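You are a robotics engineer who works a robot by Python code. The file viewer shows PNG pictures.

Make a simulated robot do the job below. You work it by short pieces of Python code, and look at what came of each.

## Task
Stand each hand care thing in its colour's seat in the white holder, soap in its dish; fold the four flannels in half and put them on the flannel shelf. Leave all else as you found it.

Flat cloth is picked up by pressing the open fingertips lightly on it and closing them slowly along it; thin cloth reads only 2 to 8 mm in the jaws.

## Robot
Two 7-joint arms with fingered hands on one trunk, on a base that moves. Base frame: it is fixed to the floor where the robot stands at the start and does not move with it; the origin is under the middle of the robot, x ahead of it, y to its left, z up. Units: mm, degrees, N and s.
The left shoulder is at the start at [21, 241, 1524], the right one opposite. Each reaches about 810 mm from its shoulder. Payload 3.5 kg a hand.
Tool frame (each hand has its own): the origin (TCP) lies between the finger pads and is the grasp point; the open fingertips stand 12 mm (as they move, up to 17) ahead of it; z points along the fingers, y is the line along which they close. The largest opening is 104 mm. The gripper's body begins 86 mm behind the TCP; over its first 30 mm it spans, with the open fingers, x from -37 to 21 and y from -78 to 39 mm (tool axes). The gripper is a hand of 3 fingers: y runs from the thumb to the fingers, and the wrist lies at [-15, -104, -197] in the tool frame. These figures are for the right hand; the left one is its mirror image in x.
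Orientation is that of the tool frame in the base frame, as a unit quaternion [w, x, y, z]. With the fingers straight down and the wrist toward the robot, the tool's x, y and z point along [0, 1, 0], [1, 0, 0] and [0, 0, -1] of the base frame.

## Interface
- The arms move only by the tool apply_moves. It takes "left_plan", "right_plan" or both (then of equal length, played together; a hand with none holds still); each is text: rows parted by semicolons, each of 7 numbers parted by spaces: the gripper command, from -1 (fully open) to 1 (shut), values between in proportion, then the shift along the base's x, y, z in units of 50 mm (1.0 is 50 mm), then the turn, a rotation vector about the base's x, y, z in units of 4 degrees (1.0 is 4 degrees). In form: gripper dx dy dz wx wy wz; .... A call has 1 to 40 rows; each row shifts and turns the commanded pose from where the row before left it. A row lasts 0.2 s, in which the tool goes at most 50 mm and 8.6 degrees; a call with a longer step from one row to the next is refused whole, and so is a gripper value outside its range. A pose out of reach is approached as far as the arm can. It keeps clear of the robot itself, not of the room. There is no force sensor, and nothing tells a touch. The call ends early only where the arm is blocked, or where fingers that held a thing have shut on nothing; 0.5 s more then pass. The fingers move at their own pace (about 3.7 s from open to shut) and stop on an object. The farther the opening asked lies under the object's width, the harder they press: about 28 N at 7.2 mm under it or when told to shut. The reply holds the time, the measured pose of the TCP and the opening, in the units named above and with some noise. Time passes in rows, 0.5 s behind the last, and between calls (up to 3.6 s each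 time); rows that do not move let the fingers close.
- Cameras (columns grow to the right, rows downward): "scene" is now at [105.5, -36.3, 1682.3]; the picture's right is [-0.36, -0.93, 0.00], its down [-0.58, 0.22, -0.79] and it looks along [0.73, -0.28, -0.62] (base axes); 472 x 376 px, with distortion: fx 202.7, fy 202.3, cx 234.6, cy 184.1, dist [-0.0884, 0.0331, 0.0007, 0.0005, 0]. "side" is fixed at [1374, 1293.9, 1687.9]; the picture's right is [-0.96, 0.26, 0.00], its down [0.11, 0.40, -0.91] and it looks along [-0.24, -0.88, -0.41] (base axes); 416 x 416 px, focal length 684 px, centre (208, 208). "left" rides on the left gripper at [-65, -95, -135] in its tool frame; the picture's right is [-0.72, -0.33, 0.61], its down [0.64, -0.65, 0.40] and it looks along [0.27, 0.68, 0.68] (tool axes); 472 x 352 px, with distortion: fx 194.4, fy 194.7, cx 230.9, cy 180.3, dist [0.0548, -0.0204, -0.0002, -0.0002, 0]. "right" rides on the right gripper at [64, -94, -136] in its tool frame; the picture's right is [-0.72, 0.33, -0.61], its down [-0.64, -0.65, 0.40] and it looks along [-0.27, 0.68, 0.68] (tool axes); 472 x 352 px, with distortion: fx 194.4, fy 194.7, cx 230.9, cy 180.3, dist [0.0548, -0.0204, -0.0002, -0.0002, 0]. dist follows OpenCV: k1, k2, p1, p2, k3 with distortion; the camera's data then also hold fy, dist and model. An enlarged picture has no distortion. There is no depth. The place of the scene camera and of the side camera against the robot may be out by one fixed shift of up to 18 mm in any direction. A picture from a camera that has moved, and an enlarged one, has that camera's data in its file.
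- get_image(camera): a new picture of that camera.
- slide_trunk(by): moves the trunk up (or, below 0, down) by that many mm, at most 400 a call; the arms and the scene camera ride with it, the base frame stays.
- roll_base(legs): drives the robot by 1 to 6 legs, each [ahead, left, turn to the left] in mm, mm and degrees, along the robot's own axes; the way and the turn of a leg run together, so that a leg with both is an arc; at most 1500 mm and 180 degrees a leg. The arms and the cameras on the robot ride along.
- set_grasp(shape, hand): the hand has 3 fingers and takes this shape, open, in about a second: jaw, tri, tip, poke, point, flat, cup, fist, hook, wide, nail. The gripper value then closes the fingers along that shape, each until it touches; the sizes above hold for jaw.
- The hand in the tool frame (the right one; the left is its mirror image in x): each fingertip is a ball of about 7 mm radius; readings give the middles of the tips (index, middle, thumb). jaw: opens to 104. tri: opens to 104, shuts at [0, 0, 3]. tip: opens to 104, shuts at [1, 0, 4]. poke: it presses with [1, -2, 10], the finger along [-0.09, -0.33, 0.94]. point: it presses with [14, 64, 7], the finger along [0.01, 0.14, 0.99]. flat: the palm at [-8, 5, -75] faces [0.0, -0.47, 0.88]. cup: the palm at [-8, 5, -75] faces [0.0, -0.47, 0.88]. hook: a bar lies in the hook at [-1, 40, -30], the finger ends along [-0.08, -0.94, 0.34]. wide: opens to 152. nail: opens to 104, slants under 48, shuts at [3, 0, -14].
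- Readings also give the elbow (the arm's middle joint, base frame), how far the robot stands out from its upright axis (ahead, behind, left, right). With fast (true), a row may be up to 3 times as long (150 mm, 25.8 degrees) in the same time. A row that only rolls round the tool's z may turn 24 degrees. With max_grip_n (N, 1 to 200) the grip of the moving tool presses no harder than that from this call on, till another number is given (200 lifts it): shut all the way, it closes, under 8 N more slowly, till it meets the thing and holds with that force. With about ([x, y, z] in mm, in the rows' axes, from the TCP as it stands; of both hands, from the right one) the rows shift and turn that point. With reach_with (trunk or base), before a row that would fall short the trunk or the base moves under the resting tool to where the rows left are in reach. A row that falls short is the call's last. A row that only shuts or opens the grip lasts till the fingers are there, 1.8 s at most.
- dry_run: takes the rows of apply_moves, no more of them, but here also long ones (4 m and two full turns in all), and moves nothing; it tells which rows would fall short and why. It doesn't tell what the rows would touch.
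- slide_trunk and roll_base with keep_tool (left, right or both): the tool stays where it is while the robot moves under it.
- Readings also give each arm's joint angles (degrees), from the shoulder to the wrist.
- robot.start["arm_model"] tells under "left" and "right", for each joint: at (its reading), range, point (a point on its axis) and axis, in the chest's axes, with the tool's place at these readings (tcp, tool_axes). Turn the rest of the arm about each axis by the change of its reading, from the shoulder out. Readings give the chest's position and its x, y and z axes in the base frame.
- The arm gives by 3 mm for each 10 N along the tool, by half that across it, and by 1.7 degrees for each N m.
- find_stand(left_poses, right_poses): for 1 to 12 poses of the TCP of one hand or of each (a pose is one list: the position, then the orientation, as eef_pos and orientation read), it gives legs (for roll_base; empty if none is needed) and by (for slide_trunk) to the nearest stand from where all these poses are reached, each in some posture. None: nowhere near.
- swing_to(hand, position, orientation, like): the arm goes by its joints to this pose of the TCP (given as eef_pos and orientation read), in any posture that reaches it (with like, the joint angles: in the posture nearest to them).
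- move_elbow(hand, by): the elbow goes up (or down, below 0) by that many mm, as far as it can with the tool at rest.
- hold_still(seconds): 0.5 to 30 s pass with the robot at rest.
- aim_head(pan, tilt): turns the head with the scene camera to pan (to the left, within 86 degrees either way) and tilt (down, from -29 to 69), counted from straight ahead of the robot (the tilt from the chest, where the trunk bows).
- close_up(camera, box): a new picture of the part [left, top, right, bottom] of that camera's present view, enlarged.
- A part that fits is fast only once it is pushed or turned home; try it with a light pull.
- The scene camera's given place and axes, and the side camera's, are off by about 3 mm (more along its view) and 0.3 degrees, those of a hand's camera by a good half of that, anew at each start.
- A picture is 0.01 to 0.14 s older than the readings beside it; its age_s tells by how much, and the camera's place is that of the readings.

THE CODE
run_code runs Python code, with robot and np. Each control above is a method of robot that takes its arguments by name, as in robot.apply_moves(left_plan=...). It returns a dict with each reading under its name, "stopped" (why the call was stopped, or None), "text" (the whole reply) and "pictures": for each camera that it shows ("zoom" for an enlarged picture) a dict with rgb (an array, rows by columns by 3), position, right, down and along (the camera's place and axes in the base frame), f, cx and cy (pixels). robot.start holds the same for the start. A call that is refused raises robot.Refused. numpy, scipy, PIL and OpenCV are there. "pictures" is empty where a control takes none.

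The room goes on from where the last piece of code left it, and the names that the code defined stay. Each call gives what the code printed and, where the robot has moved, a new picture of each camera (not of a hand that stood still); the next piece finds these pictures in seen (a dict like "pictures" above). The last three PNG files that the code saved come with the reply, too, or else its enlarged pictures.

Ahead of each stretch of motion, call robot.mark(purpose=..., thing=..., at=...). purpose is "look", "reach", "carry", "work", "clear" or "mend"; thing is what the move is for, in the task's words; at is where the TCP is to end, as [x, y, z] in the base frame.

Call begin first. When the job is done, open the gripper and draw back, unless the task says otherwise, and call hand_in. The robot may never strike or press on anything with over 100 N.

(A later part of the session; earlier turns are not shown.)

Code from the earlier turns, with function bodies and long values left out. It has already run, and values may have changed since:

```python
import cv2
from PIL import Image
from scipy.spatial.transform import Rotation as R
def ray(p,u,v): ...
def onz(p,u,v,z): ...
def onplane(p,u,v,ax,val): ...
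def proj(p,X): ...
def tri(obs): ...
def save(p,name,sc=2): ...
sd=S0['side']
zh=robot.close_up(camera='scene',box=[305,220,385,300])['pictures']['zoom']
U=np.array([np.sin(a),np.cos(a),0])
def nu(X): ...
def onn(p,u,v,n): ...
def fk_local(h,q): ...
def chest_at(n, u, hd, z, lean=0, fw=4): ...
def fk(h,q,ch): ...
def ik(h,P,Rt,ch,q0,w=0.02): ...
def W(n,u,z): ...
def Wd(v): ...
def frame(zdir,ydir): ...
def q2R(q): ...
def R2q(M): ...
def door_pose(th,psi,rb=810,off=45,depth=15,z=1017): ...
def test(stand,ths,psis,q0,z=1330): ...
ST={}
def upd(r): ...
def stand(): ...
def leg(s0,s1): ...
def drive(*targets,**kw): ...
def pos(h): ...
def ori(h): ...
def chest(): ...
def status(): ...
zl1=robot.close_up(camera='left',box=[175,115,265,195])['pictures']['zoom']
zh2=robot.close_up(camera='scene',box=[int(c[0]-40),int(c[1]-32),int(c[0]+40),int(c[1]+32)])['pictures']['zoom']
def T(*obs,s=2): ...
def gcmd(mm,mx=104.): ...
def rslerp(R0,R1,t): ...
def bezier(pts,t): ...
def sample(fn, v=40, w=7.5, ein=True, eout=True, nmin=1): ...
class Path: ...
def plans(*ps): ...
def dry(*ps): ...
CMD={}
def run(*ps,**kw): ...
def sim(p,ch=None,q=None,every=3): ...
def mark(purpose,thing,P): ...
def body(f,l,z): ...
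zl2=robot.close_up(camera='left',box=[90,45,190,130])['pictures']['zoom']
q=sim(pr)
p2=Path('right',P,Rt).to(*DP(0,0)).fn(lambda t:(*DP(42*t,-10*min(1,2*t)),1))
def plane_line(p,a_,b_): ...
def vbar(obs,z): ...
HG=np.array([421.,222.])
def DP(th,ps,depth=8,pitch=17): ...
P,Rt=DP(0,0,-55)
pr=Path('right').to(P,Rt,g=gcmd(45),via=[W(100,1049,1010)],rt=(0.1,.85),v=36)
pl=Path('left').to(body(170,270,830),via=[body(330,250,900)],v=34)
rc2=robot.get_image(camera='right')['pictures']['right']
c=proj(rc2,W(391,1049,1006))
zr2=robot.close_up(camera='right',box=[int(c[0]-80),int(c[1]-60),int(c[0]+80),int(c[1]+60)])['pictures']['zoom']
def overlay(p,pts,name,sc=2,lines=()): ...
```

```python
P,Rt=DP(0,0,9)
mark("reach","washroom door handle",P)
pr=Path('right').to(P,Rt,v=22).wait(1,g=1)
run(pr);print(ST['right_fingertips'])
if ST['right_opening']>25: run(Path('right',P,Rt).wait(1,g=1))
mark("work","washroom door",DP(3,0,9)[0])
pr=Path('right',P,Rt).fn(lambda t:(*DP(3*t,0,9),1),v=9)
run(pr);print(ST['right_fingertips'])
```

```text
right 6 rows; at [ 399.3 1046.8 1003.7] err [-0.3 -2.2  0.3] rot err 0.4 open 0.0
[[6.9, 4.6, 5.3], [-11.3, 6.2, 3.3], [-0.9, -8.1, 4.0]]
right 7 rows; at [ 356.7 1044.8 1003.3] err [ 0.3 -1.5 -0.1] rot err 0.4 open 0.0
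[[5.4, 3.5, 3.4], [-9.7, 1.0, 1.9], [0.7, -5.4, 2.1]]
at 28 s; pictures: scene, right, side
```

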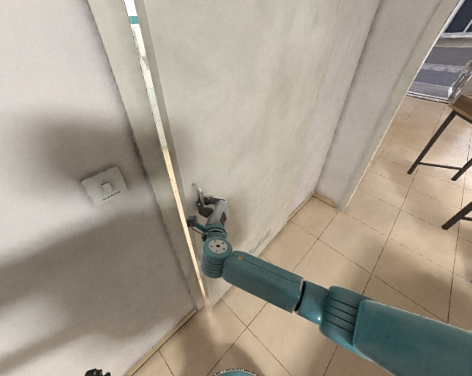

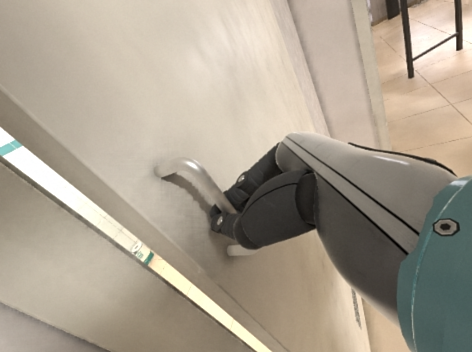

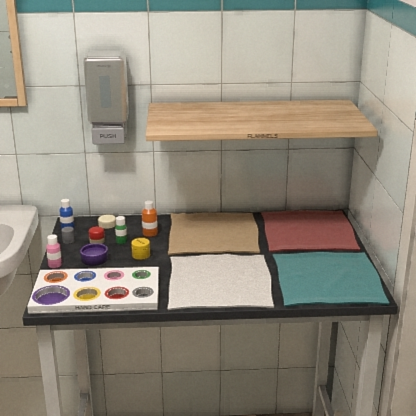

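```python
def cp(h): 
    P,Rm,g=CMD[h];return Path(h,P,Rm,g)
ps1=lambda th: np.interp(th,[3,20,42],[0,0,5])
pr=cp('right').fn(lambda t:(*DP(3+39*t,ps1(3+39*t),9),1),v=24)
q=sim(pr,every=5)
r=dry(pr)
for B in [(-290,1130,-80),(-300,1130,-90)]:
    ch=chest_at(*B,1324,3,18);qq=q
    for th,ps in [(42,5),(50,10),(60,18),(68,25),(72,28)]:
        qq,e,er=ik('right',*DP(th,ps,9),ch,qq);pts=fk('right',qq,ch)[2];print(B,th,np.round(qq),round(e),round(er),nu(pts[3]),nu(pts[5]))
if r['text'].startswith('every'):
    mark("work","washroom door",pr.end[0]);run(pr);status()
```

```text
0 [ 343.4 1045.  1003.4] [ 27.   7. -56.  85. -48. -60. 157.] e 0 0 elb [-117. 1066. 1054.] wr [ 150. 1150. 1047.]
5 [ 226.8 1024.3 1003.4] [ 14.  25. -55. 110. -49. -64. 157.] e 0 0 elb [-227. 1029. 1048.] wr [  34. 1129. 1047.]
10 [ 114.4  987.2 1003.4] [ -0.  46. -51. 125. -53. -63. 168.] e 0 0 elb [-334.  986. 1095.] wr [ -79. 1091. 1047.]
15 [   8.3  934.6 1003.4] [-41.  37.  -3. 128. -60. -26. 169.] e 0 0 elb [-449. 1090. 1130.] wr [-188. 1032. 1047.]
20 [ -89.2  867.3 1003.4] [-49.  22.  28. 119. -55.  11. 168.] e 0 0 elb [-462. 1161. 1134.] wr [-289.  959. 1047.]
24 [-146.1  817.3 1003.4] [-46.  24.  39. 107. -49.  27. 166.] e 0 0 elb [-460. 1146. 1132.] wr [-347.  905. 1047.]
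25 rows: every row is in reach
right fingertips at the last pose, as now bent (base frame): [[29.0, 826.0, 1008.0], [23.0, 829.0, 994.0], [26.0, 834.0, 1003.0]]
(-290, 1130, -80) 42 [  6.  23. -57. 116. -19. -25. 114.] 0 0 [-609.5 1002.4 1037.6] [-347.5  904.5 1046.6]
(-290, 1130, -80) 50 [ 24.  41. -62. 109.  -4.  -9. 122.] 0 0 [-679.3  919.8 1100.9] [-431.6  801.5 1046.6]
(-290, 1130, -80) 60 [ 50.  45. -77.  79.  -8.  25. 143.] 0 0 [-679.9  844.9 1168.4] [-517.9  651.9 1046.6]
(-290, 1130, -80) 68 [ 64.  19. -81.  11. -10.  69. 145.] 9 2 [-544.5  783.1 1183.3] [-566.3  535.7 1054.3]
(-290, 1130, -80) 72 [ 67.  20. -84.  11. -10.  65. 147.] 40 10 [-549.5  777.4 1195.9] [-576.4  524.7 1078.6]
(-300, 1130, -90) 42 [ 17.  18. -68. 109. -13. -24. 114.] 0 0 [-607.4 1008.2 1039.6] [-347.5  904.5 1046.6]
(-300, 1130, -90) 50 [ 39.  31. -76. 100.   1.  -7. 122.] 0 0 [-674.2  927.3 1106.7] [-431.6  801.5 1046.6]
(-300, 1130, -90) 60 [ 61.  29. -90.  65.  -2.  30. 141.] 0 0 [-659.8  856.1 1175. ] [-517.9  651.9 1046.6]
(-300, 1130, -90) 68 [ 67.   8. -92.  11.  -5.  62. 146.] 27 7 [-552.   819.7 1190.8] [-562.4  568.  1068.8]
(-300, 1130, -90) 72 [ 70.   9. -94.  11.  -4.  59. 148.] 60 14 [-557.1  814.8 1202. ] [-572.4  558.6 1090.3]
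right 25 rows; at [-147.1  817.3 1003. ] err [-1.   0.  -0.4] rot err 0.3 open 0.0
t 34.0 stand [-120.7 1376.4  -34.1] chest [-106.8 1364.6 1324.2] lean 3.0 out [310.0, 240.0, 580.0, 560.0] trunk [-418.0, 336.0]
left [ 171.6 1504.8  829.2] z [   0.    0. -100.] y [ 83. -56.   0.] open 103.5 q [-16.2, 67.2, -62.0, 129.2, -35.1, -58.8, 98.0] elbow [ 167.8 1793.2 1186. ]
right [-147.1  817.3 1003. ] z [ 95.   8. -29.] y [   8. -100.   -0.] open 0.0 q [-50.2, 28.0, 36.3, 106.9, -35.1, 22.7, 155.8] elbow [-472.7 1133.3 1150. ]
at 34 s; pictures: scene, right, side
```

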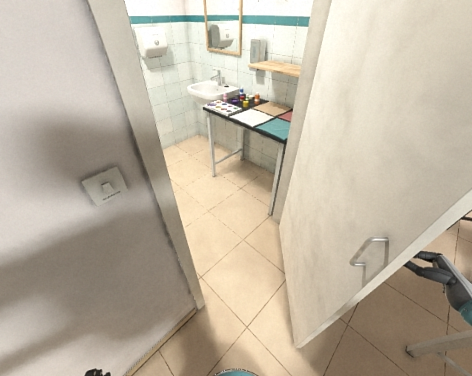

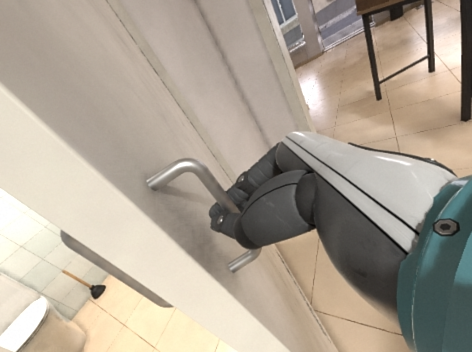

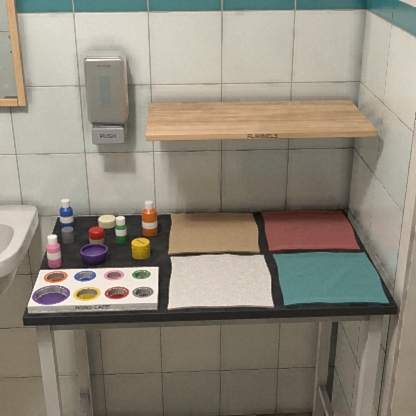

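```python
sc6=seen['scene']
mark("work","washroom door",pos('right'))
r=drive((-295,1125,-80),keep_tool='right');status()
ps2=lambda th: np.interp(th,[42,67],[5,21])
print('err',nu(pos('right')-CMD['right'][0]))
pr=cp('right').fn(lambda t:(*DP(42+25*t,ps2(42+25*t),9),1),v=24)
q=sim(pr,every=5)
r=dry(pr)
```

```text
legs [[119.3, -290.7, -45.9]]
stand [-298.  1126.6  -80.5]
t 40.9 stand [-298.  1126.6  -80.5] chest [-294.4 1106.1 1324.6] lean 3.1 out [370.0, 240.0, 580.0, 410.0] trunk [-419.0, 335.0]
left [  -1.1 1001.8  829. ] z [  -0.    0. -100.] y [ 17. -99.  -0.] open 103.5 q [-16.2, 67.2, -62.0, 129.1, -35.1, -58.8, 97.9] elbow [ 205.  1204.4 1186. ]
right [-148.9  815.7 1003.2] z [ 95.   8. -30.] y [   8. -100.   -0.] open 0.0 q [12.7, 25.0, -65.5, 115.6, -28.3, -29.6, 128.4] elbow [-620.8  971.6 1045. ]
err [-2.8 -1.6 -0.2]
0 [-155.1  808.5 1003.4] [ 14.  27. -65. 115. -27. -27. 129.] e 0 0 elb [-628.  963. 1050.] wr [-357.  894. 1047.]
5 [-230.4  722.9 1003.4] [ 29.  42. -66. 108. -13.  -8. 134.] e 0 0 elb [-688.  903. 1110.] wr [-439.  790. 1047.]
10 [-293.2  627.8 1003.4] [ 46.  45. -74.  86.  -9.  17. 142.] e 0 0 elb [-693.  853. 1159.] wr [-507.  676. 1047.]
15 [-340.6  529.1 1003.4] [ 59.  31. -78.  42. -11.  49. 147.] e 0 0 elb [-621.  800. 1175.] wr [-558.  559. 1047.]
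16 [-343.9  520.6 1003.4] [ 60.  28. -78.  35. -11.  54. 147.] e 0 0 elb [-605.  793. 1176.] wr [-562.  549. 1047.]
17 rows: every row is in reach
right fingertips at the last pose, as now bent (base frame): [[-227.0, 578.0, 1008.0], [-234.0, 580.0, 995.0], [-233.0, 584.0, 1004.0]]
at 41 s; pictures: scene, left, side
```

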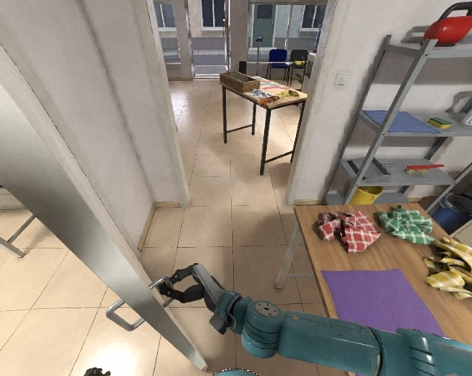

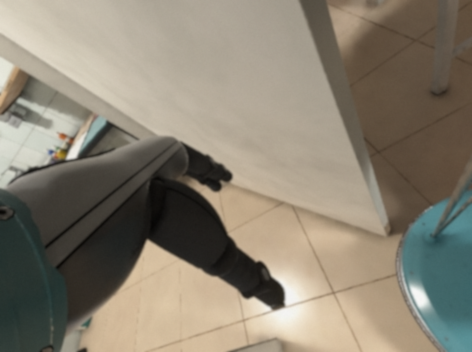

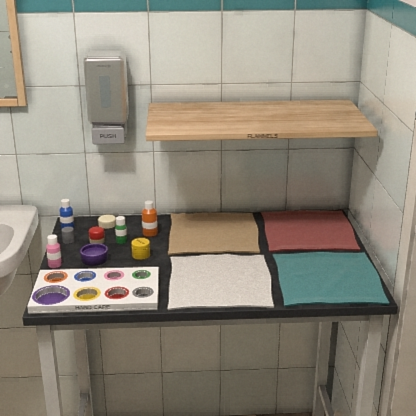

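```python
ps2=lambda th: np.interp(th,[42,66],[5,23])
pr=Path('right',CMD['right'][0]+W(-1.5,-1.5,0),CMD['right'][1],1).fn(lambda t:(*DP(42+24*t,ps2(42+24*t),9),1),v=22)
pr.wait(2)
mark("work","washroom door",pr.end[0]);run(pr)
P,Rt,_=pr.end
mark("clear","washroom door handle",P-Rt[:,2]*35)
pr=cp('right').wait(1,g=gcmd(28))
run(pr);print(ST['right_fingertips']);status()
robot.close_up(camera='right',box=[120,120,320,280]);
```

```text
right 19 rows; at [-339.7  535.2 1003.7] err [-1.   0.9  0.3] rot err 0.7 open 0.0
right 1 rows; at [-340.   535.  1003.5] err [-1.2  0.7  0.1] rot err 0.8 open 30.7
[[6.1, 21.2, 3.4], [-10.6, 21.0, 4.7], [0.0, -24.6, 2.9]]
t 46.7 stand [-297.9 1126.7  -80.5] chest [-294.7 1107.1 1324.1] lean 3.0 out [640.0, 240.0, 580.0, 440.0] trunk [-419.0, 335.0]
left [  -1.2 1002.7  829.1] z [   0.    0. -100.] y [ 17. -99.   0.] open 103.5 q [-16.2, 67.2, -62.0, 129.2, -35.1, -58.8, 97.9] elbow [ 205.  1204.4 1186. ]
right [-340.   535.  1003.5] z [ 88.  36. -30.] y [ 38. -93.   0.] open 30.7 q [60.2, 31.3, -82.0, 42.0, -8.3, 50.9, 145.7] elbow [-620.3  798.  1179. ]
at 47 s; pictures: scene, right, side, 056_zoom.png
```

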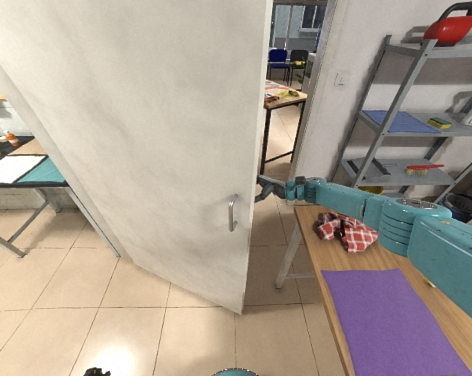

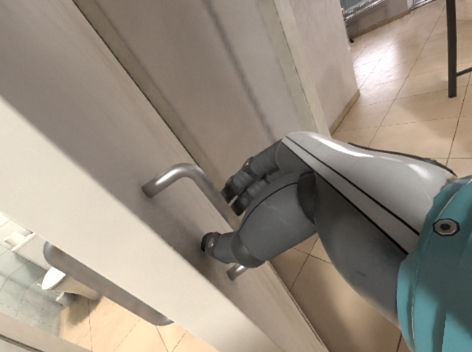

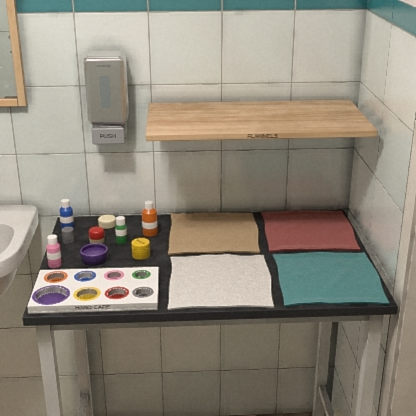

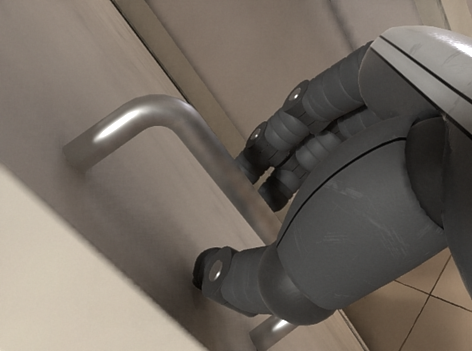

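```python
sc7=robot.get_image(camera='scene')['pictures']['scene']
im=Image.fromarray(sc6['rgb'].astype(np.uint8)).crop((170,30,310,140)).resize((1120,880),Image.BICUBIC);im.save('a.png')
zt7=robot.close_up(camera='scene',box=[0,115,110,203])['pictures']['zoom'];save(zt7,'b.png',2)
zs1=robot.close_up(camera='side',box=[255,195,410,350])['pictures']['zoom'];save(zs1,'c.png',2)
def onu(p,u,v,val):
    d=ray(p,u,v);o=np.array(p['position']);return o+d*(val-o@U)/(d@U)
print(nu(onz(sd,1100/3,1243/3,0)))
for uu in(-320,-340,-360): print([nu(onu(sd,u/3,v/3,uu)) for u,v in [(1043,628),(172,655),(455,310),(1050,301)]])
```

```text
[ 392.6 -354.9    0. ]
[array([ 541.2, -320. ,  830.3]), array([1416.8, -320. ,  824.8]), array([1125. , -320. , 1171.3]), array([ 563.4, -320. , 1170.6])]
[array([ 535.4, -340. ,  821.1]), array([1420.4, -340. ,  815.6]), array([1125.5, -340. , 1165.8]), array([ 557.8, -340. , 1165.1])]
[array([ 529.6, -360. ,  811.9]), array([1424. , -360. ,  806.4]), array([1125.9, -360. , 1160.2]), array([ 552.3, -360. , 1159.5])]
at 47 s; pictures: a.png, b.png, c.png
```

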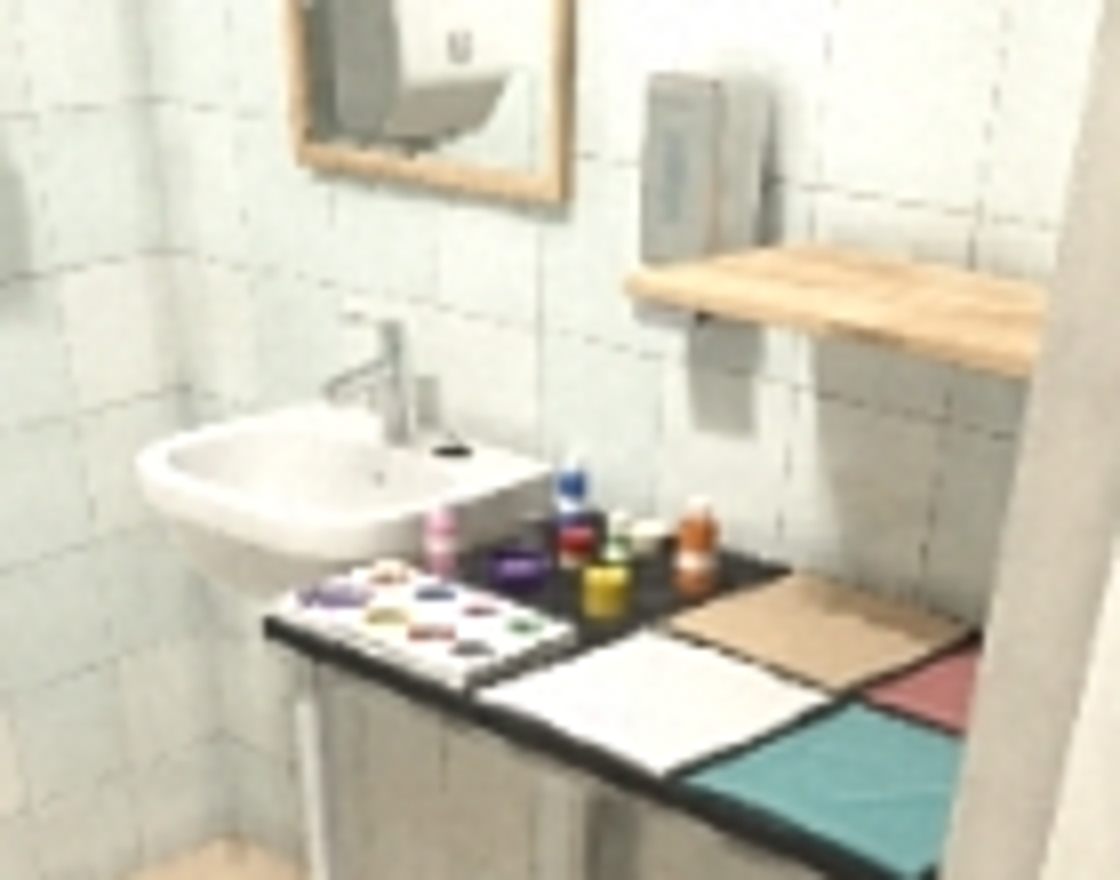

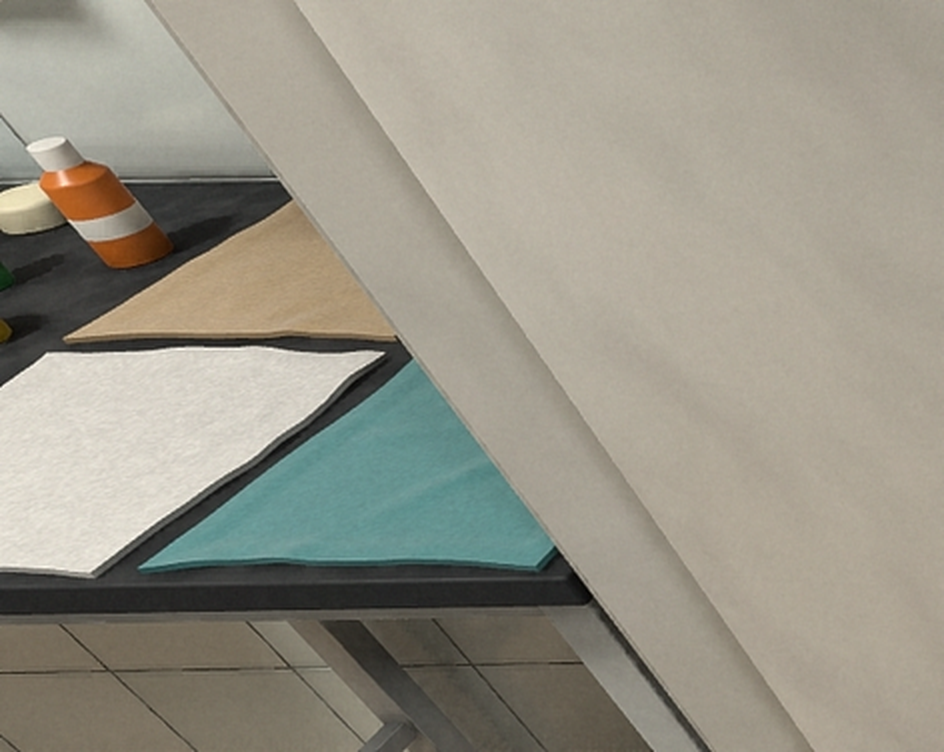

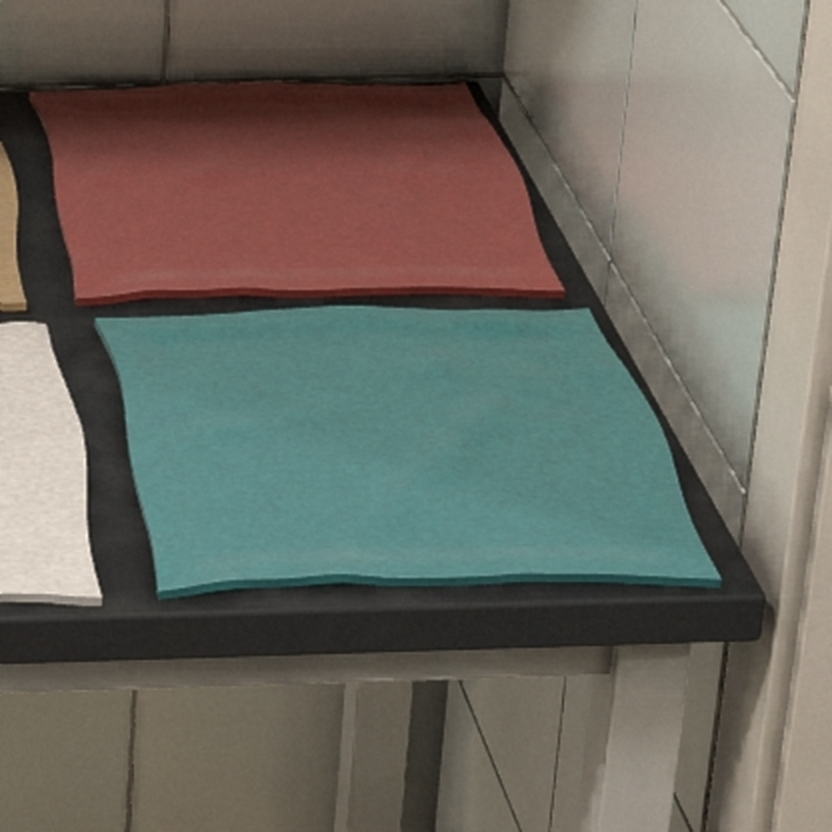

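```python
print('teal FL',T((zt7,139,568),(zs1,159,592)))
print('teal FR',T((zt7,541,566),(zs1,720,578)))
print('white FR',T((zt7,92,572),(zs1,101,597)))
print('white BR',T((zt7,383,352),(zs1,46,322)))
print('shelf FL',T((sc6,170+628/8,30+280/8),(sd,439/3,407/3),s=1))
print('table FL',T((sc6,170+266/8,30+620/8),(sd,72/3,952/3),s=1))
for z in(820,):
    print('table',[nu(onz(sd,u/3,v/3,z)) for u,v in [(72,952),(1190,914),(1043,628),(172,655)]])
    print('white',[nu(onz(sd,u/3,v/3,z+4)) for u,v in [(503,922),(821,917),(792,765),(511,769)]])
    print('teal',[nu(onz(sd,u/3,v/3,z+4)) for u,v in [(854,914),(1167,906),(1094,757),(819,763)]])
    print('tan',[nu(onz(sd,u/3,v/3,z+4)) for u,v in [(503,758),(780,753),(757,640),(513,642)]])
    print('red',[nu(onz(sd,u/3,v/3,z+4)) for u,v in [(807,751),(1080,748),(1025,631),(782,636)]])
print('shelf',[nu(onz(sd,u/3,v/3,1163)) for u,v in [(439,407),(1131,395),(1050,301),(446,310)]])
```

```text
teal FL (array([817.5, 193.5, 817. ]), array([4.9, 4.9]))
teal FR (array([568.6, 197.5, 815.3]), array([6.6, 6.6]))
white FR (array([843.5, 196.6, 817.4]), array([5., 5.]))
white BR (array([834. , -53.4, 817.7]), array([6.4, 6.4]))
shelf FL (array([1136.3,  -83.1, 1144. ]), array([10.1, 10.1]))
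table FL (array([1427.6,  179.3,  792.4]), array([10., 10.]))
table [array([1419.9,  203.6,  820. ]), array([553.8, 202.3, 820. ]), array([ 534.7, -342.5,  820. ]), array([1418.7, -330.5,  820. ])]
white [array([1092.1,  187.6,  824. ]), array([844.7, 195.4, 824. ]), array([833.4, -54.9, 824. ]), array([1083.4,  -62.5,  824. ])]
teal [array([818.3, 192.7, 824. ]), array([570.7, 196. , 824. ]), array([560.8, -53.6, 824. ]), array([808.8, -57.2, 824. ])]
tan [array([1090.3,  -83.8,  824. ]), array([841.1, -78.3, 824. ]), array([ 832.7, -322.2,  824. ]), array([1078.6, -332.2,  824. ])]
red [array([816.3, -80.6, 824. ]), array([568.8, -71.5, 824. ]), array([ 557.3, -327.5,  824. ]), array([ 806.2, -330.3,  824. ])]
shelf [array([1134.5,  -57.4, 1163. ]), array([ 561.7,  -54.5, 1163. ]), array([ 555.8, -347.4, 1163. ]), array([1134.2, -350.5, 1163. ])]
at 47 s; pictures: none, as the robot has not moved
```

```python
zsA=robot.close_up(camera='side',box=[40,190,110,260])['pictures']['zoom'];save(zsA,'a.png',2)
zsB=robot.close_up(camera='side',box=[96,195,166,265])['pictures']['zoom'];save(zsB,'b.png',2)
zsC=robot.close_up(camera='side',box=[25,215,165,355])['pictures']['zoom'];save(zsC,'c.png',3)
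zsD=robot.close_up(camera='side',box=[25,232,105,312])['pictures']['zoom']
zsE=robot.close_up(camera='side',box=[90,240,170,320])['pictures']['zoom']
rough={k:nu(onz(sd,u/3,v/3,818)) for k,(u,v) in dict(blue=(202,680),grey=(204,720),pink=(163,792),red=(290,727),dish=(282,775),soap=(320,673),green=(363,721),orange=(449,697),yellow=(422,763)).items()}
print(rough)
print({k:nu(onz(sd,u/3,v/3,840)) for k,(u,v) in dict(orange=(167,830),blue=(255,828),pink=(342,825),green=(424,823),purple=(153,884),yellow=(260,881),red=(350,878),grey=(428,876)).items()})
RD=frame([0,0,-1],[0,-1,0])
pp=lambda n,u,z,M=RD:[*map(float,W(n,u,z)),*R2q(M)]
print(robot.find_stand(left_poses=[pp(1380,-270,900),pp(1270,-285,835),pp(1150,-210,900),pp(1360,150,850),pp(1160,150,850)])['text'])
print(robot.find_stand(left_poses=[pp(1070,-205,828),pp(1070,70,828)],right_poses=[pp(850,-205,828),pp(850,70,828)])['text'])
```

```text
{'blue': array([1382.2, -274.9,  818. ]), 'grey': array([1369.4, -187.9,  818. ]), 'pink': array([1387.7,  -49.7,  818. ]), 'red': array([1287.8, -168.5,  818. ]), 'dish': array([1286.6,  -74.8,  818. ]), 'soap': array([1268.6, -283.9,  818. ]), 'green': array([1220.7, -176.8,  818. ]), 'orange': array([1141.2, -222.8,  818. ]), 'yellow': array([1163.1,  -89.9,  818. ])}
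{'orange': array([1367.3,   56.2,  840. ]), 'blue': array([1295.3,   57.3,  840. ]), 'pink': array([1223.9,   56.6,  840. ]), 'green': array([1156.3,   57.4,  840. ]), 'purple': array([1366.3,  141. ,  840. ]), 'yellow': array([1282.7,  141.6,  840. ]), 'red': array([1212.2,  141.3,  840. ]), 'grey': array([1150.7,  142. ,  840. ])}
legs: [[975.0, 975.0, 0.0], [0.0, 0.0, -30.0]]
by: -100.0
legs: [[825.0, 900.0, 0.0], [0.0, 0.0, 15.0]]
by: -300.0
at 47 s; pictures: scene, side, a.png, b.png, c.png
```

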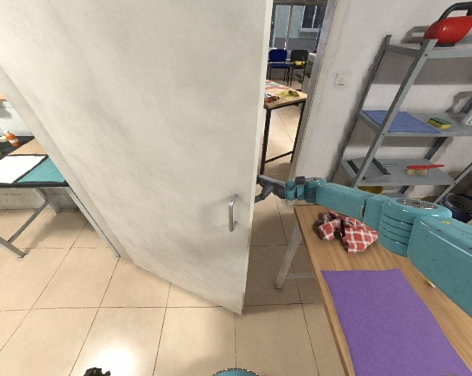

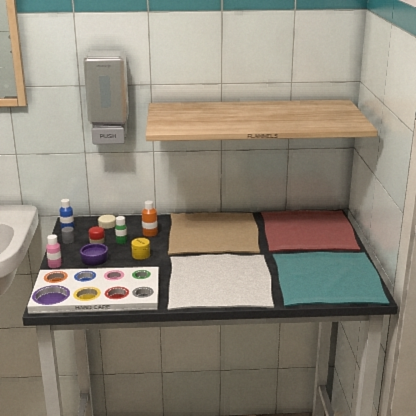

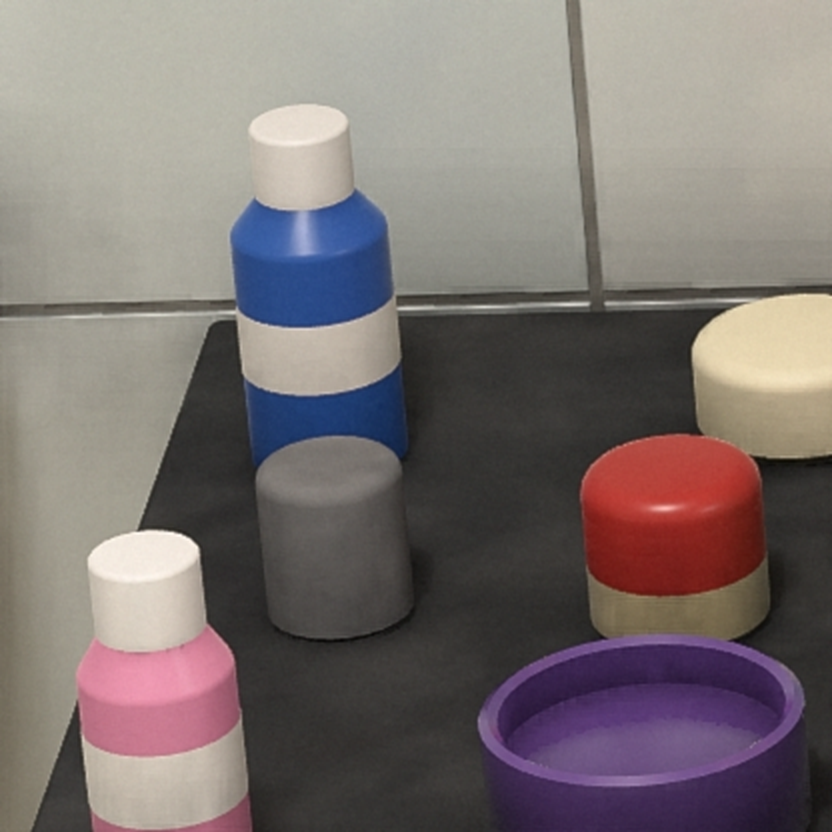

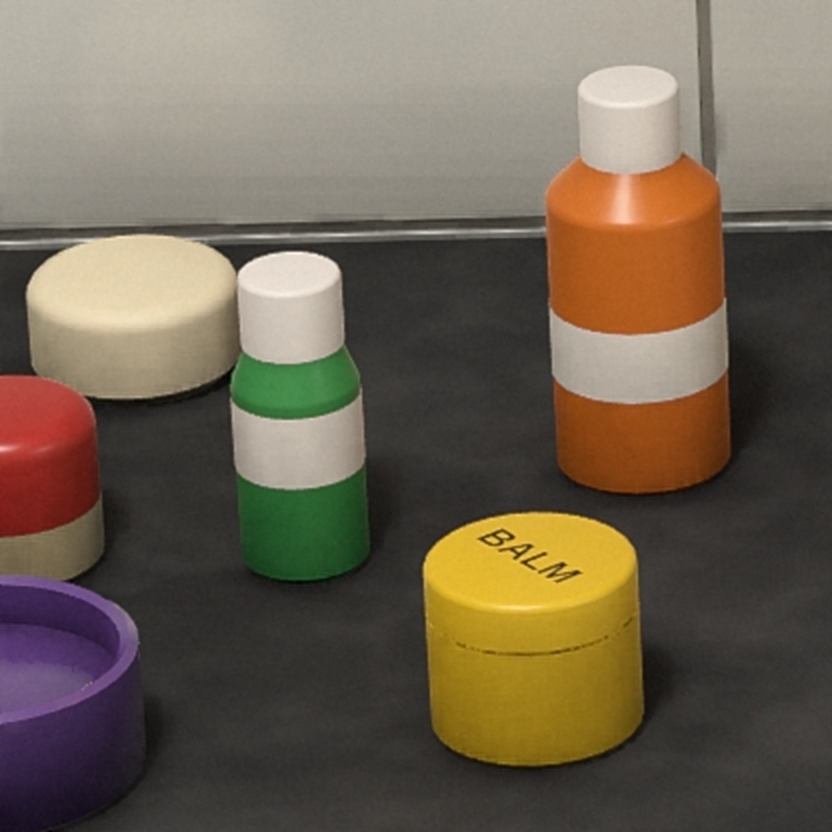

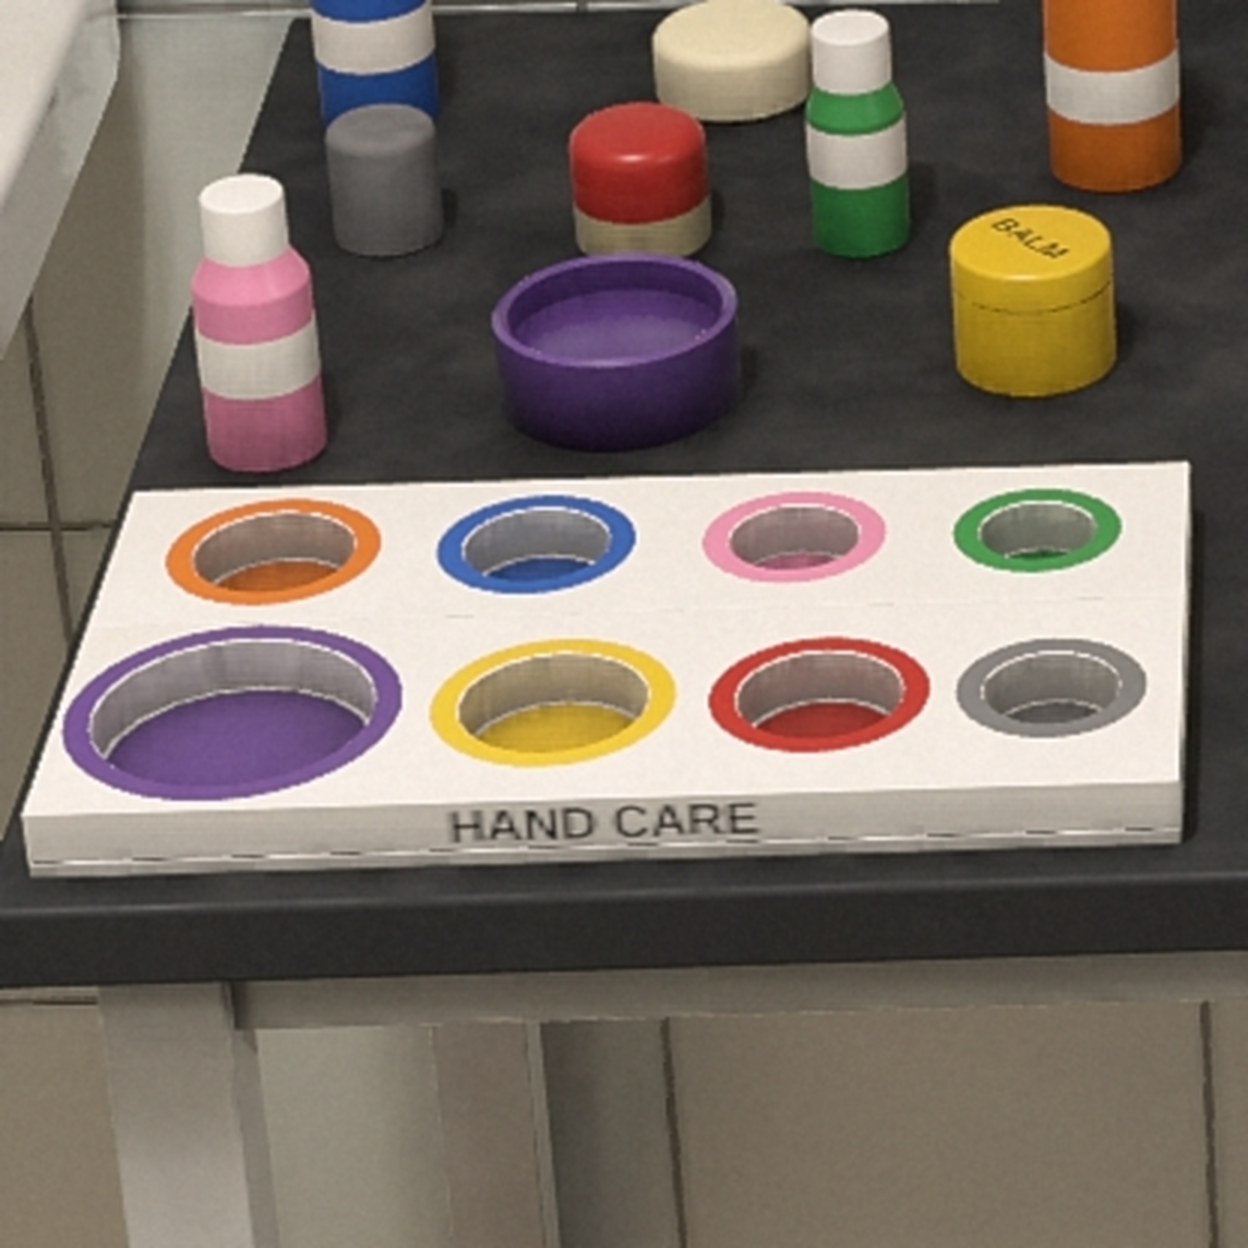

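```python
def bodyR(tilt,yaw=0,hd=None):
    h=np.radians((stand()[2] if hd is None else hd)+yaw);t=np.radians(tilt)
    f=np.array([np.cos(h),np.sin(h),0]);return frame(f*np.sin(t)+[0,0,-np.cos(t)],f*np.cos(t)+[0,0,np.sin(t)])
P,Rt,_=CMD['right']
pr=cp('right').to(P-Rt[:,2]*45,v=25,eout=False).to(body(280,-210,990),bodyR(35),via=[W(-470,490,1030),W(-480,680,1010)],ein=False,rt=(0.15,1),g=gcmd(60))
pl=Path('left').to(body(280,210,990),bodyR(35),via=[body(260,250,880)],v=14,w=3)
qr=sim(pr);ql=sim(pl)
r=dry(pr,pl)
```

```text
0 [-358.6  525.9 1009.9] [ 62.  30. -82.  34.  -8.  58. 146.] e 0 0 elb [-612.  792. 1183.] wr [-577.  547. 1053.]
3 [-429.4  529.9 1020.9] [ 62.  45. -83.  51. -11.  50. 145.] e 0 0 elb [-683.  815. 1205.] wr [-641.  567. 1083.]
6 [-457.7  590.2 1017.2] [ 59.  68. -86.  95. -19.  12. 140.] e 0 0 elb [-773.  886. 1247.] wr [-636.  677. 1120.]
9 [-468.   679.2 1007.9] [ 55.  80. -94. 127. -27. -28. 128.] e 0 0 elb [-806.  937. 1271.] wr [-597.  816. 1128.]
12 [-463.8  777.9  995.4] [ 26.  71. -92. 141. -52. -71. 112.] e 11 2 elb [-793.  956. 1208.] wr [-538.  956. 1092.]
13 [-460.6  803.4  991.8] [ 11.  65. -84. 141. -61. -79. 103.] e 10 2 elb [-782.  982. 1170.] wr [-517.  994. 1081.]
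14 [-458.8  815.9  990. ] [  2.  61. -78. 141. -66. -81.  98.] e 8 2 elb [-776. 1004. 1153.] wr [-506. 1011. 1078.]
0 [ -1.7 996.4 832.8] [-16.  67. -62. 129. -36. -59.  98.] e 0 0 elb [ 204. 1204. 1186.] wr [  -5. 1106. 1028.]
3 [ -6.1 964.  855.9] [-15.  66. -60. 132. -41. -62.  98.] e 0 0 elb [ 202. 1203. 1180.] wr [ -13. 1096. 1036.]
6 [-12.8 936.2 883.9] [-15.  65. -60. 134. -46. -64.  98.] e 0 0 elb [ 199. 1203. 1174.] wr [ -23. 1089. 1047.]
9 [-21.6 913.9 916. ] [-15.  63. -59. 137. -52. -67.  97.] e 0 0 elb [ 195. 1203. 1168.] wr [ -35. 1085. 1060.]
12 [-32.1 897.3 951. ] [-15.  61. -59. 140. -58. -70.  94.] e 0 0 elb [ 189. 1205. 1160.] wr [ -48. 1083. 1075.]
14 [-39.7 889.1 975.2] [-15.  59. -59. 141. -63. -71.  94.] e 4 1 elb [ 183. 1208. 1152.] wr [ -57. 1084. 1078.]
15 [-42.9 886.4 985.1] [-16.  58. -59. 141. -66. -71.  93.] e 7 1 elb [ 179. 1211. 1148.] wr [ -61. 1085. 1078.]
16 [-44.6 885.2 990. ] [-17.  57. -58. 141. -67. -71.  93.] e 8 2 elb [ 176. 1214. 1146.] wr [ -63. 1085. 1078.]
17 rows: every row is in reach
left fingertips at the last pose, as now bent (base frame): [[129.0, 826.0, 1021.0], [146.0, 824.0, 1021.0], [139.0, 923.0, 955.0]]
right fingertips at the last pose, as now bent (base frame): [[-278.0, 874.0, 999.0], [-295.0, 874.0, 999.0], [-283.0, 911.0, 974.0]]
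at 47 s; pictures: scene, side
```

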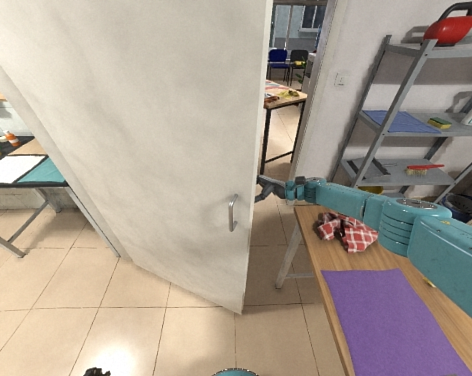

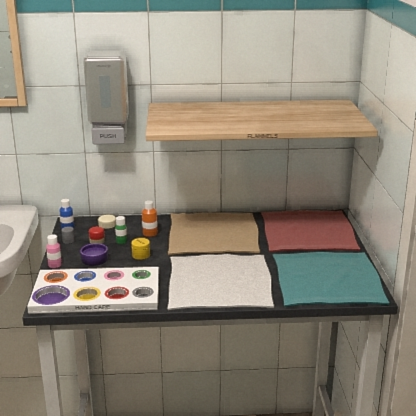

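```python
P,Rt,_=CMD['right']
pr=cp('right').to(P-Rt[:,2]*45,v=25,eout=False).to(body(300,-200,950),bodyR(25),via=[W(-470,490,1030),W(-480,680,1000)],ein=False,rt=(0.15,1),g=gcmd(60),gt=(.3,.5))
pl=Path('left').to(body(300,200,950),bodyR(25),g=gcmd(60),via=[body(270,250,880)],v=14,w=3)
r=dry(pr,pl)
if r['text'].startswith('every'):
    mark("clear","washroom door handle",pr.end[0]);run(pr,pl);status()
def robot_pts():
    out=[]
    for h in('left','right'):
        P,Rm,pts=fk(h,ST[h+'_joint angles'],chest());sx=1 if h=='right' else -1
        for t in np.linspace(0,1,5):
            out+= [(pts[1]*(1-t)+pts[3]*t,75),(pts[3]*(1-t)+pts[5]*t,60),(pts[5]*(1-t)+P*t,45)]
        out+=[(P+Rm@np.array([0,50,0]),20),(P+Rm@np.array([64*sx,-94,-136]),25)]
    s=stand();hh=np.radians(s[2]);Rb=np.array([[np.cos(hh),np.sin(hh)],[-np.sin(hh),np.cos(hh)]])
    return [(Rb@(nu(X)[:2]-s[:2]),r_) for X,r_ in out]+[(np.zeros(2),240)]
def segd(p,a_,b_):
    a_=np.array(a_,float);b_=np.array(b_,float);t=np.clip((p-a_)@(b_-a_)/((b_-a_)@(b_-a_)),0,1);return np.linalg.norm(p-a_-t*(b_-a_))
def check_drive(targets,th=66):
    t=np.radians(th);er=np.array([-np.sin(t),np.cos(t)]);en=np.array([np.cos(t),np.sin(t)])
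    obs={'leaf':(HG+35*en,HG+35*en+861*er),'leafo':(HG,HG+861*er),'handle':(HG+35*en+827*er,HG+75*en+827*er),'farjamb':((421,1088),(550,1088)),'farwall':((421,1088),(421,2000)),'farwall2':((550,1088),(550,2000)),'nearjamb':((421,215),(550,215)),'nearwall':((545,215),(545,-340))}
    rp=robot_pts();s=stand()
    for tg in targets:
        L=leg(s,tg);best={}
        for k in np.linspace(0,1,25):
            w=np.radians(L[2])*k;d=np.array(L[:2])*k
            if abs(w)>1e-5:d=np.array([[np.sin(w),-(1-np.cos(w))],[1-np.cos(w),np.sin(w)]])/w@d
            h0=np.radians(s[2]);c=np.array(s[:2])+np.array([[np.cos(h0),-np.sin(h0)],[np.sin(h0),np.cos(h0)]])@d;h=h0+w
            Rb=np.array([[np.cos(h),-np.sin(h)],[np.sin(h),np.cos(h)]])
            for nm,(a_,b_) in obs.items():
                best[nm]=min(best.get(nm,1e9),min(segd(c+Rb@p,a_,b_)-r_ for p,r_ in rp))
            best['ktable']=min(best.get('ktable',1e9),c[0]-240+600)
        print(tg,{k:round(v) for k,v in best.items() if v<200});s=np.array(tg,float)
check_drive([(-20,950,-110),(480,735,-108),(1060,560,-90)])
```

```text
16 rows: every row is in reach
left fingertips at the last pose, as now bent (base frame): [[118.0, 802.0, 972.0], [135.0, 800.0, 971.0], [129.0, 909.0, 923.0]]
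right fingertips at the last pose, as now bent (base frame): [[-270.0, 852.0, 956.0], [-287.0, 853.0, 956.0], [-274.0, 893.0, 937.0]]
right 16 rows; at [-446.4  798.8  950.6] err [-0.7  1.   0.6] rot err 0.5 open 57.7
left 16 rows; at [-51.3 863.8 950.1] err [-0.2 -0.1  0.1] rot err 0.2 open 59.0
t 50.4 stand [-297.9 1126.7  -80.5] chest [-294.6 1107.3 1323.9] lean 3.0 out [350.0, 240.0, 540.0, 540.0] trunk [-419.0, 335.0]
left [-51.3 863.8 950.1] z [  7. -41. -91.] y [ 15. -89.  42.] open 59.0 q [-7.2, 54.3, -57.4, 140.1, -44.8, -71.1, 83.0] elbow [ 170.3 1184.9 1128. ]
right [-446.4  798.8  950.6] z [  7. -42. -90.] y [ 14. -89.  43.] open 57.7 q [50.0, 54.8, -121.5, 140.0, -39.8, -95.0, 109.2] elbow [-736.5  880.  1180. ]
(-20, 950, -110) {'leaf': 74, 'leafo': 109, 'handle': 52, 'farjamb': 61, 'farwall': 61, 'farwall2': 172, 'ktable': 62}
(480, 735, -108) {'leaf': 71, 'leafo': 106, 'handle': 33, 'farjamb': 63, 'farwall': 63, 'farwall2': 113, 'nearjamb': 111, 'nearwall': 111}
(1060, 560, -90) {'leaf': 64, 'leafo': 99, 'farjamb': 113, 'farwall': 118, 'farwall2': 120, 'nearjamb': 63, 'nearwall': 64}
at 50 s; pictures: scene, right, left, side
```

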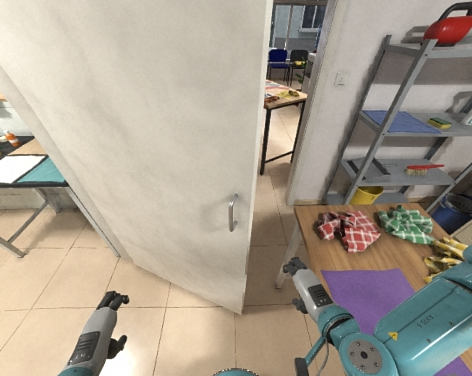

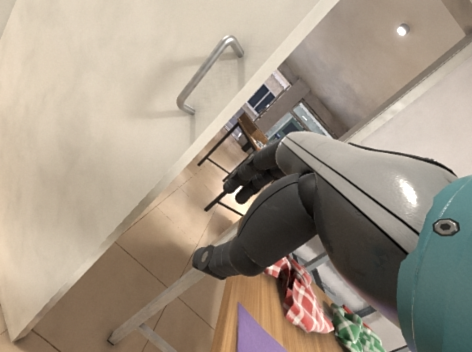

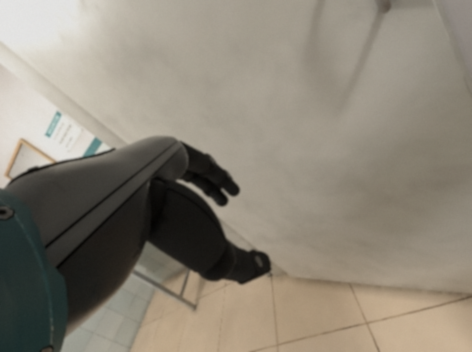

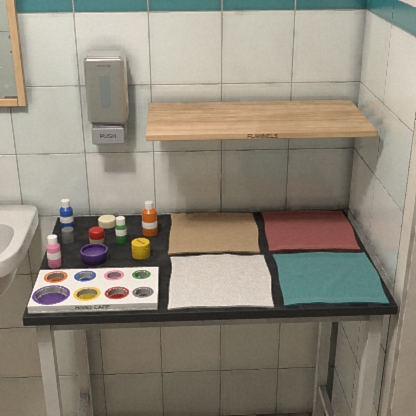

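```python
mark("reach","hand care things",W(860,260,950))
r=upd(robot.move_elbow(hand='right',by=-65));status()
for w in ([(-20,960,-110),(480,745,-108),(1060,560,-90)],[(-40,975,-108),(450,760,-108),(1060,580,-90)],[(60,925,-110),(560,725,-105),(1060,560,-90)]):
    check_drive(w);print()
```

```text
t 52.6 stand [-297.9 1126.7  -80.5] chest [-294.8 1106.9 1324. ] lean 3.0 out [350.0, 240.0, 540.0, 530.0] trunk [-419.0, 335.0]
left [-51.3 863.6 949.7] z [  7. -41. -91.] y [ 15. -89.  42.] open 59.0 q [-7.2, 54.3, -57.4, 140.0, -44.8, -71.0, 83.0] elbow [ 170.3 1184.9 1128. ]
right [-447.3  797.9  950.7] z [  7. -42. -90.] y [ 14. -89.  43.] open 57.7 q [-17.8, 49.7, -45.8, 140.0, -46.0, -65.0, 77.7] elbow [-751.1 1067.  1119. ]
(-20, 960, -110) {'leaf': 84, 'leafo': 118, 'handle': 62, 'farjamb': 59, 'farwall': 59, 'farwall2': 170, 'ktable': 62}
(480, 745, -108) {'leaf': 80, 'leafo': 115, 'handle': 42, 'farjamb': 54, 'farwall': 54, 'farwall2': 104, 'nearjamb': 120, 'nearwall': 121}
(1060, 560, -90) {'leaf': 69, 'leafo': 104, 'farjamb': 103, 'farwall': 108, 'farwall2': 110, 'nearjamb': 66, 'nearwall': 67}

(-40, 975, -108) {'leaf': 86, 'leafo': 120, 'handle': 70, 'farjamb': 61, 'farwall': 61, 'farwall2': 172, 'ktable': 62}
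(450, 760, -108) {'leaf': 82, 'leafo': 117, 'handle': 42, 'farjamb': 49, 'farwall': 49, 'farwall2': 101, 'nearjamb': 135, 'nearwall': 135}
(1060, 580, -90) {'leaf': 75, 'leafo': 110, 'farjamb': 88, 'farwall': 89, 'farwall2': 103, 'nearjamb': 77, 'nearwall': 79}

(60, 925, -110) {'leaf': 82, 'leafo': 117, 'handle': 48, 'farjamb': 35, 'farwall': 35, 'farwall2': 138, 'ktable': 62}
(560, 725, -105) {'leaf': 79, 'leafo': 114, 'handle': 51, 'farjamb': 51, 'farwall': 51, 'farwall2': 98, 'nearjamb': 133, 'nearwall': 135}
(1060, 560, -90) {'leaf': 80, 'leafo': 115, 'farjamb': 123, 'farwall': 149, 'farwall2': 123, 'nearjamb': 73, 'nearwall': 75}
at 53 s; pictures: scene, side
```

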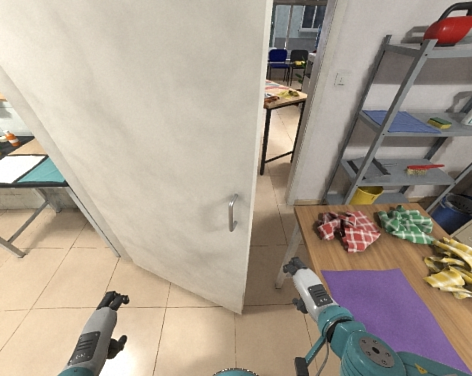

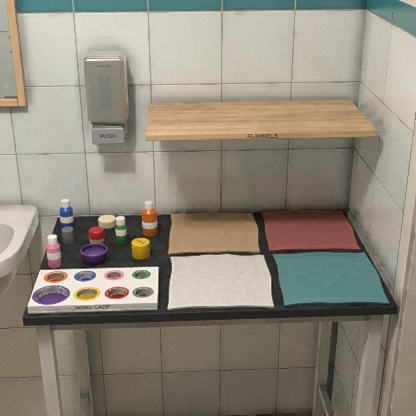

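```python
def clearance(targets,th=66,s0=None,rp=None):
    t=np.radians(th);er=np.array([-np.sin(t),np.cos(t)]);en=np.array([np.cos(t),np.sin(t)])
    obs=[(HG+35*en,HG+35*en+861*er),(HG,HG+861*er),(HG+35*en+827*er,HG+75*en+827*er),((421,1088),(550,1088)),((421,1088),(421,2000)),((550,1088),(550,2000)),((421,215),(550,215)),((545,215),(545,-340))]
    rp=rp or robot_pts();Pp=np.array([p for p,_ in rp]);rr=np.array([r_ for _,r_ in rp]);s=stand() if s0 is None else s0;X=[]
    for tg in targets:
        L=leg(s,tg)
        for k in np.linspace(0.05,1,20):
            w=np.radians(L[2])*k;d=np.array(L[:2])*k
            if abs(w)>1e-5:d=np.array([[np.sin(w),-(1-np.cos(w))],[1-np.cos(w),np.sin(w)]])/w@d
            h0=np.radians(s[2]);c=np.array(s[:2])+np.array([[np.cos(h0),-np.sin(h0)],[np.sin(h0),np.cos(h0)]])@d;h=h0+w
            X.append(c+Pp@np.array([[np.cos(h),np.sin(h)],[-np.sin(h),np.cos(h)]]))
        s=np.array(tg,float)
    X=np.array(X);best=1e9
    for a_,b_ in obs:
        a_=np.array(a_,float);b_=np.array(b_,float);t=np.clip((X-a_)@(b_-a_)/((b_-a_)@(b_-a_)),0,1)
        best=min(best,(np.linalg.norm(X-a_-t[...,None]*(b_-a_),axis=-1)-rr).min())
    return best
from scipy.optimize import minimize
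rp=robot_pts();fin=(1080,550,-90)
o=minimize(lambda x:-clearance([(x[0],x[1],x[2]/10),(x[3],x[4],x[5]/10),fin],rp=rp),[0,960,-1050,520,740,-1050],method='Nelder-Mead',options=dict(maxfev=600,initial_simplex=np.array([0,960,-1050,520,740,-1050])+np.vstack([np.zeros(6),np.eye(6)*50])))
x=o.x;wp=[(x[0],x[1],x[2]/10),(x[3],x[4],x[5]/10),fin];print(np.round(wp),-o.fun)
if -o.fun>50:
    mark("reach","hand care things",W(1280,250,950))
    drive(*wp);status()
```

```text
[[-242. 1130. -127.]
 [ 941.  593. -101.]
 [1080.  550.  -90.]] 72.66419466530147
legs [[-17.3, 55.3, -46.95], [5.4, 1310.7, 26.48], [29.1, 142.7, 10.97]]
stand [1090.9  536.8  -90.8]
t 62.9 stand [1090.9  536.8  -90.8] chest [1091.6  518.4 1324. ] lean 3.0 out [350.0, 240.0, 540.0, 530.0] trunk [-418.0, 336.0]
left [1288.6  235.9  950.1] z [ -0. -42. -91.] y [ -1. -91.  42.] open 59.0 q [-7.2, 54.3, -57.4, 140.1, -44.8, -71.1, 83.0] elbow [1563.2  512.5 1128. ]
right [887.4 241.3 950.4] z [ -1. -43. -90.] y [ -2. -90.  43.] open 57.7 q [-17.8, 49.7, -45.9, 140.0, -46.2, -65.0, 77.8] elbow [ 635.   559.7 1119. ]
at 63 s; pictures: scene, right, left, side
```

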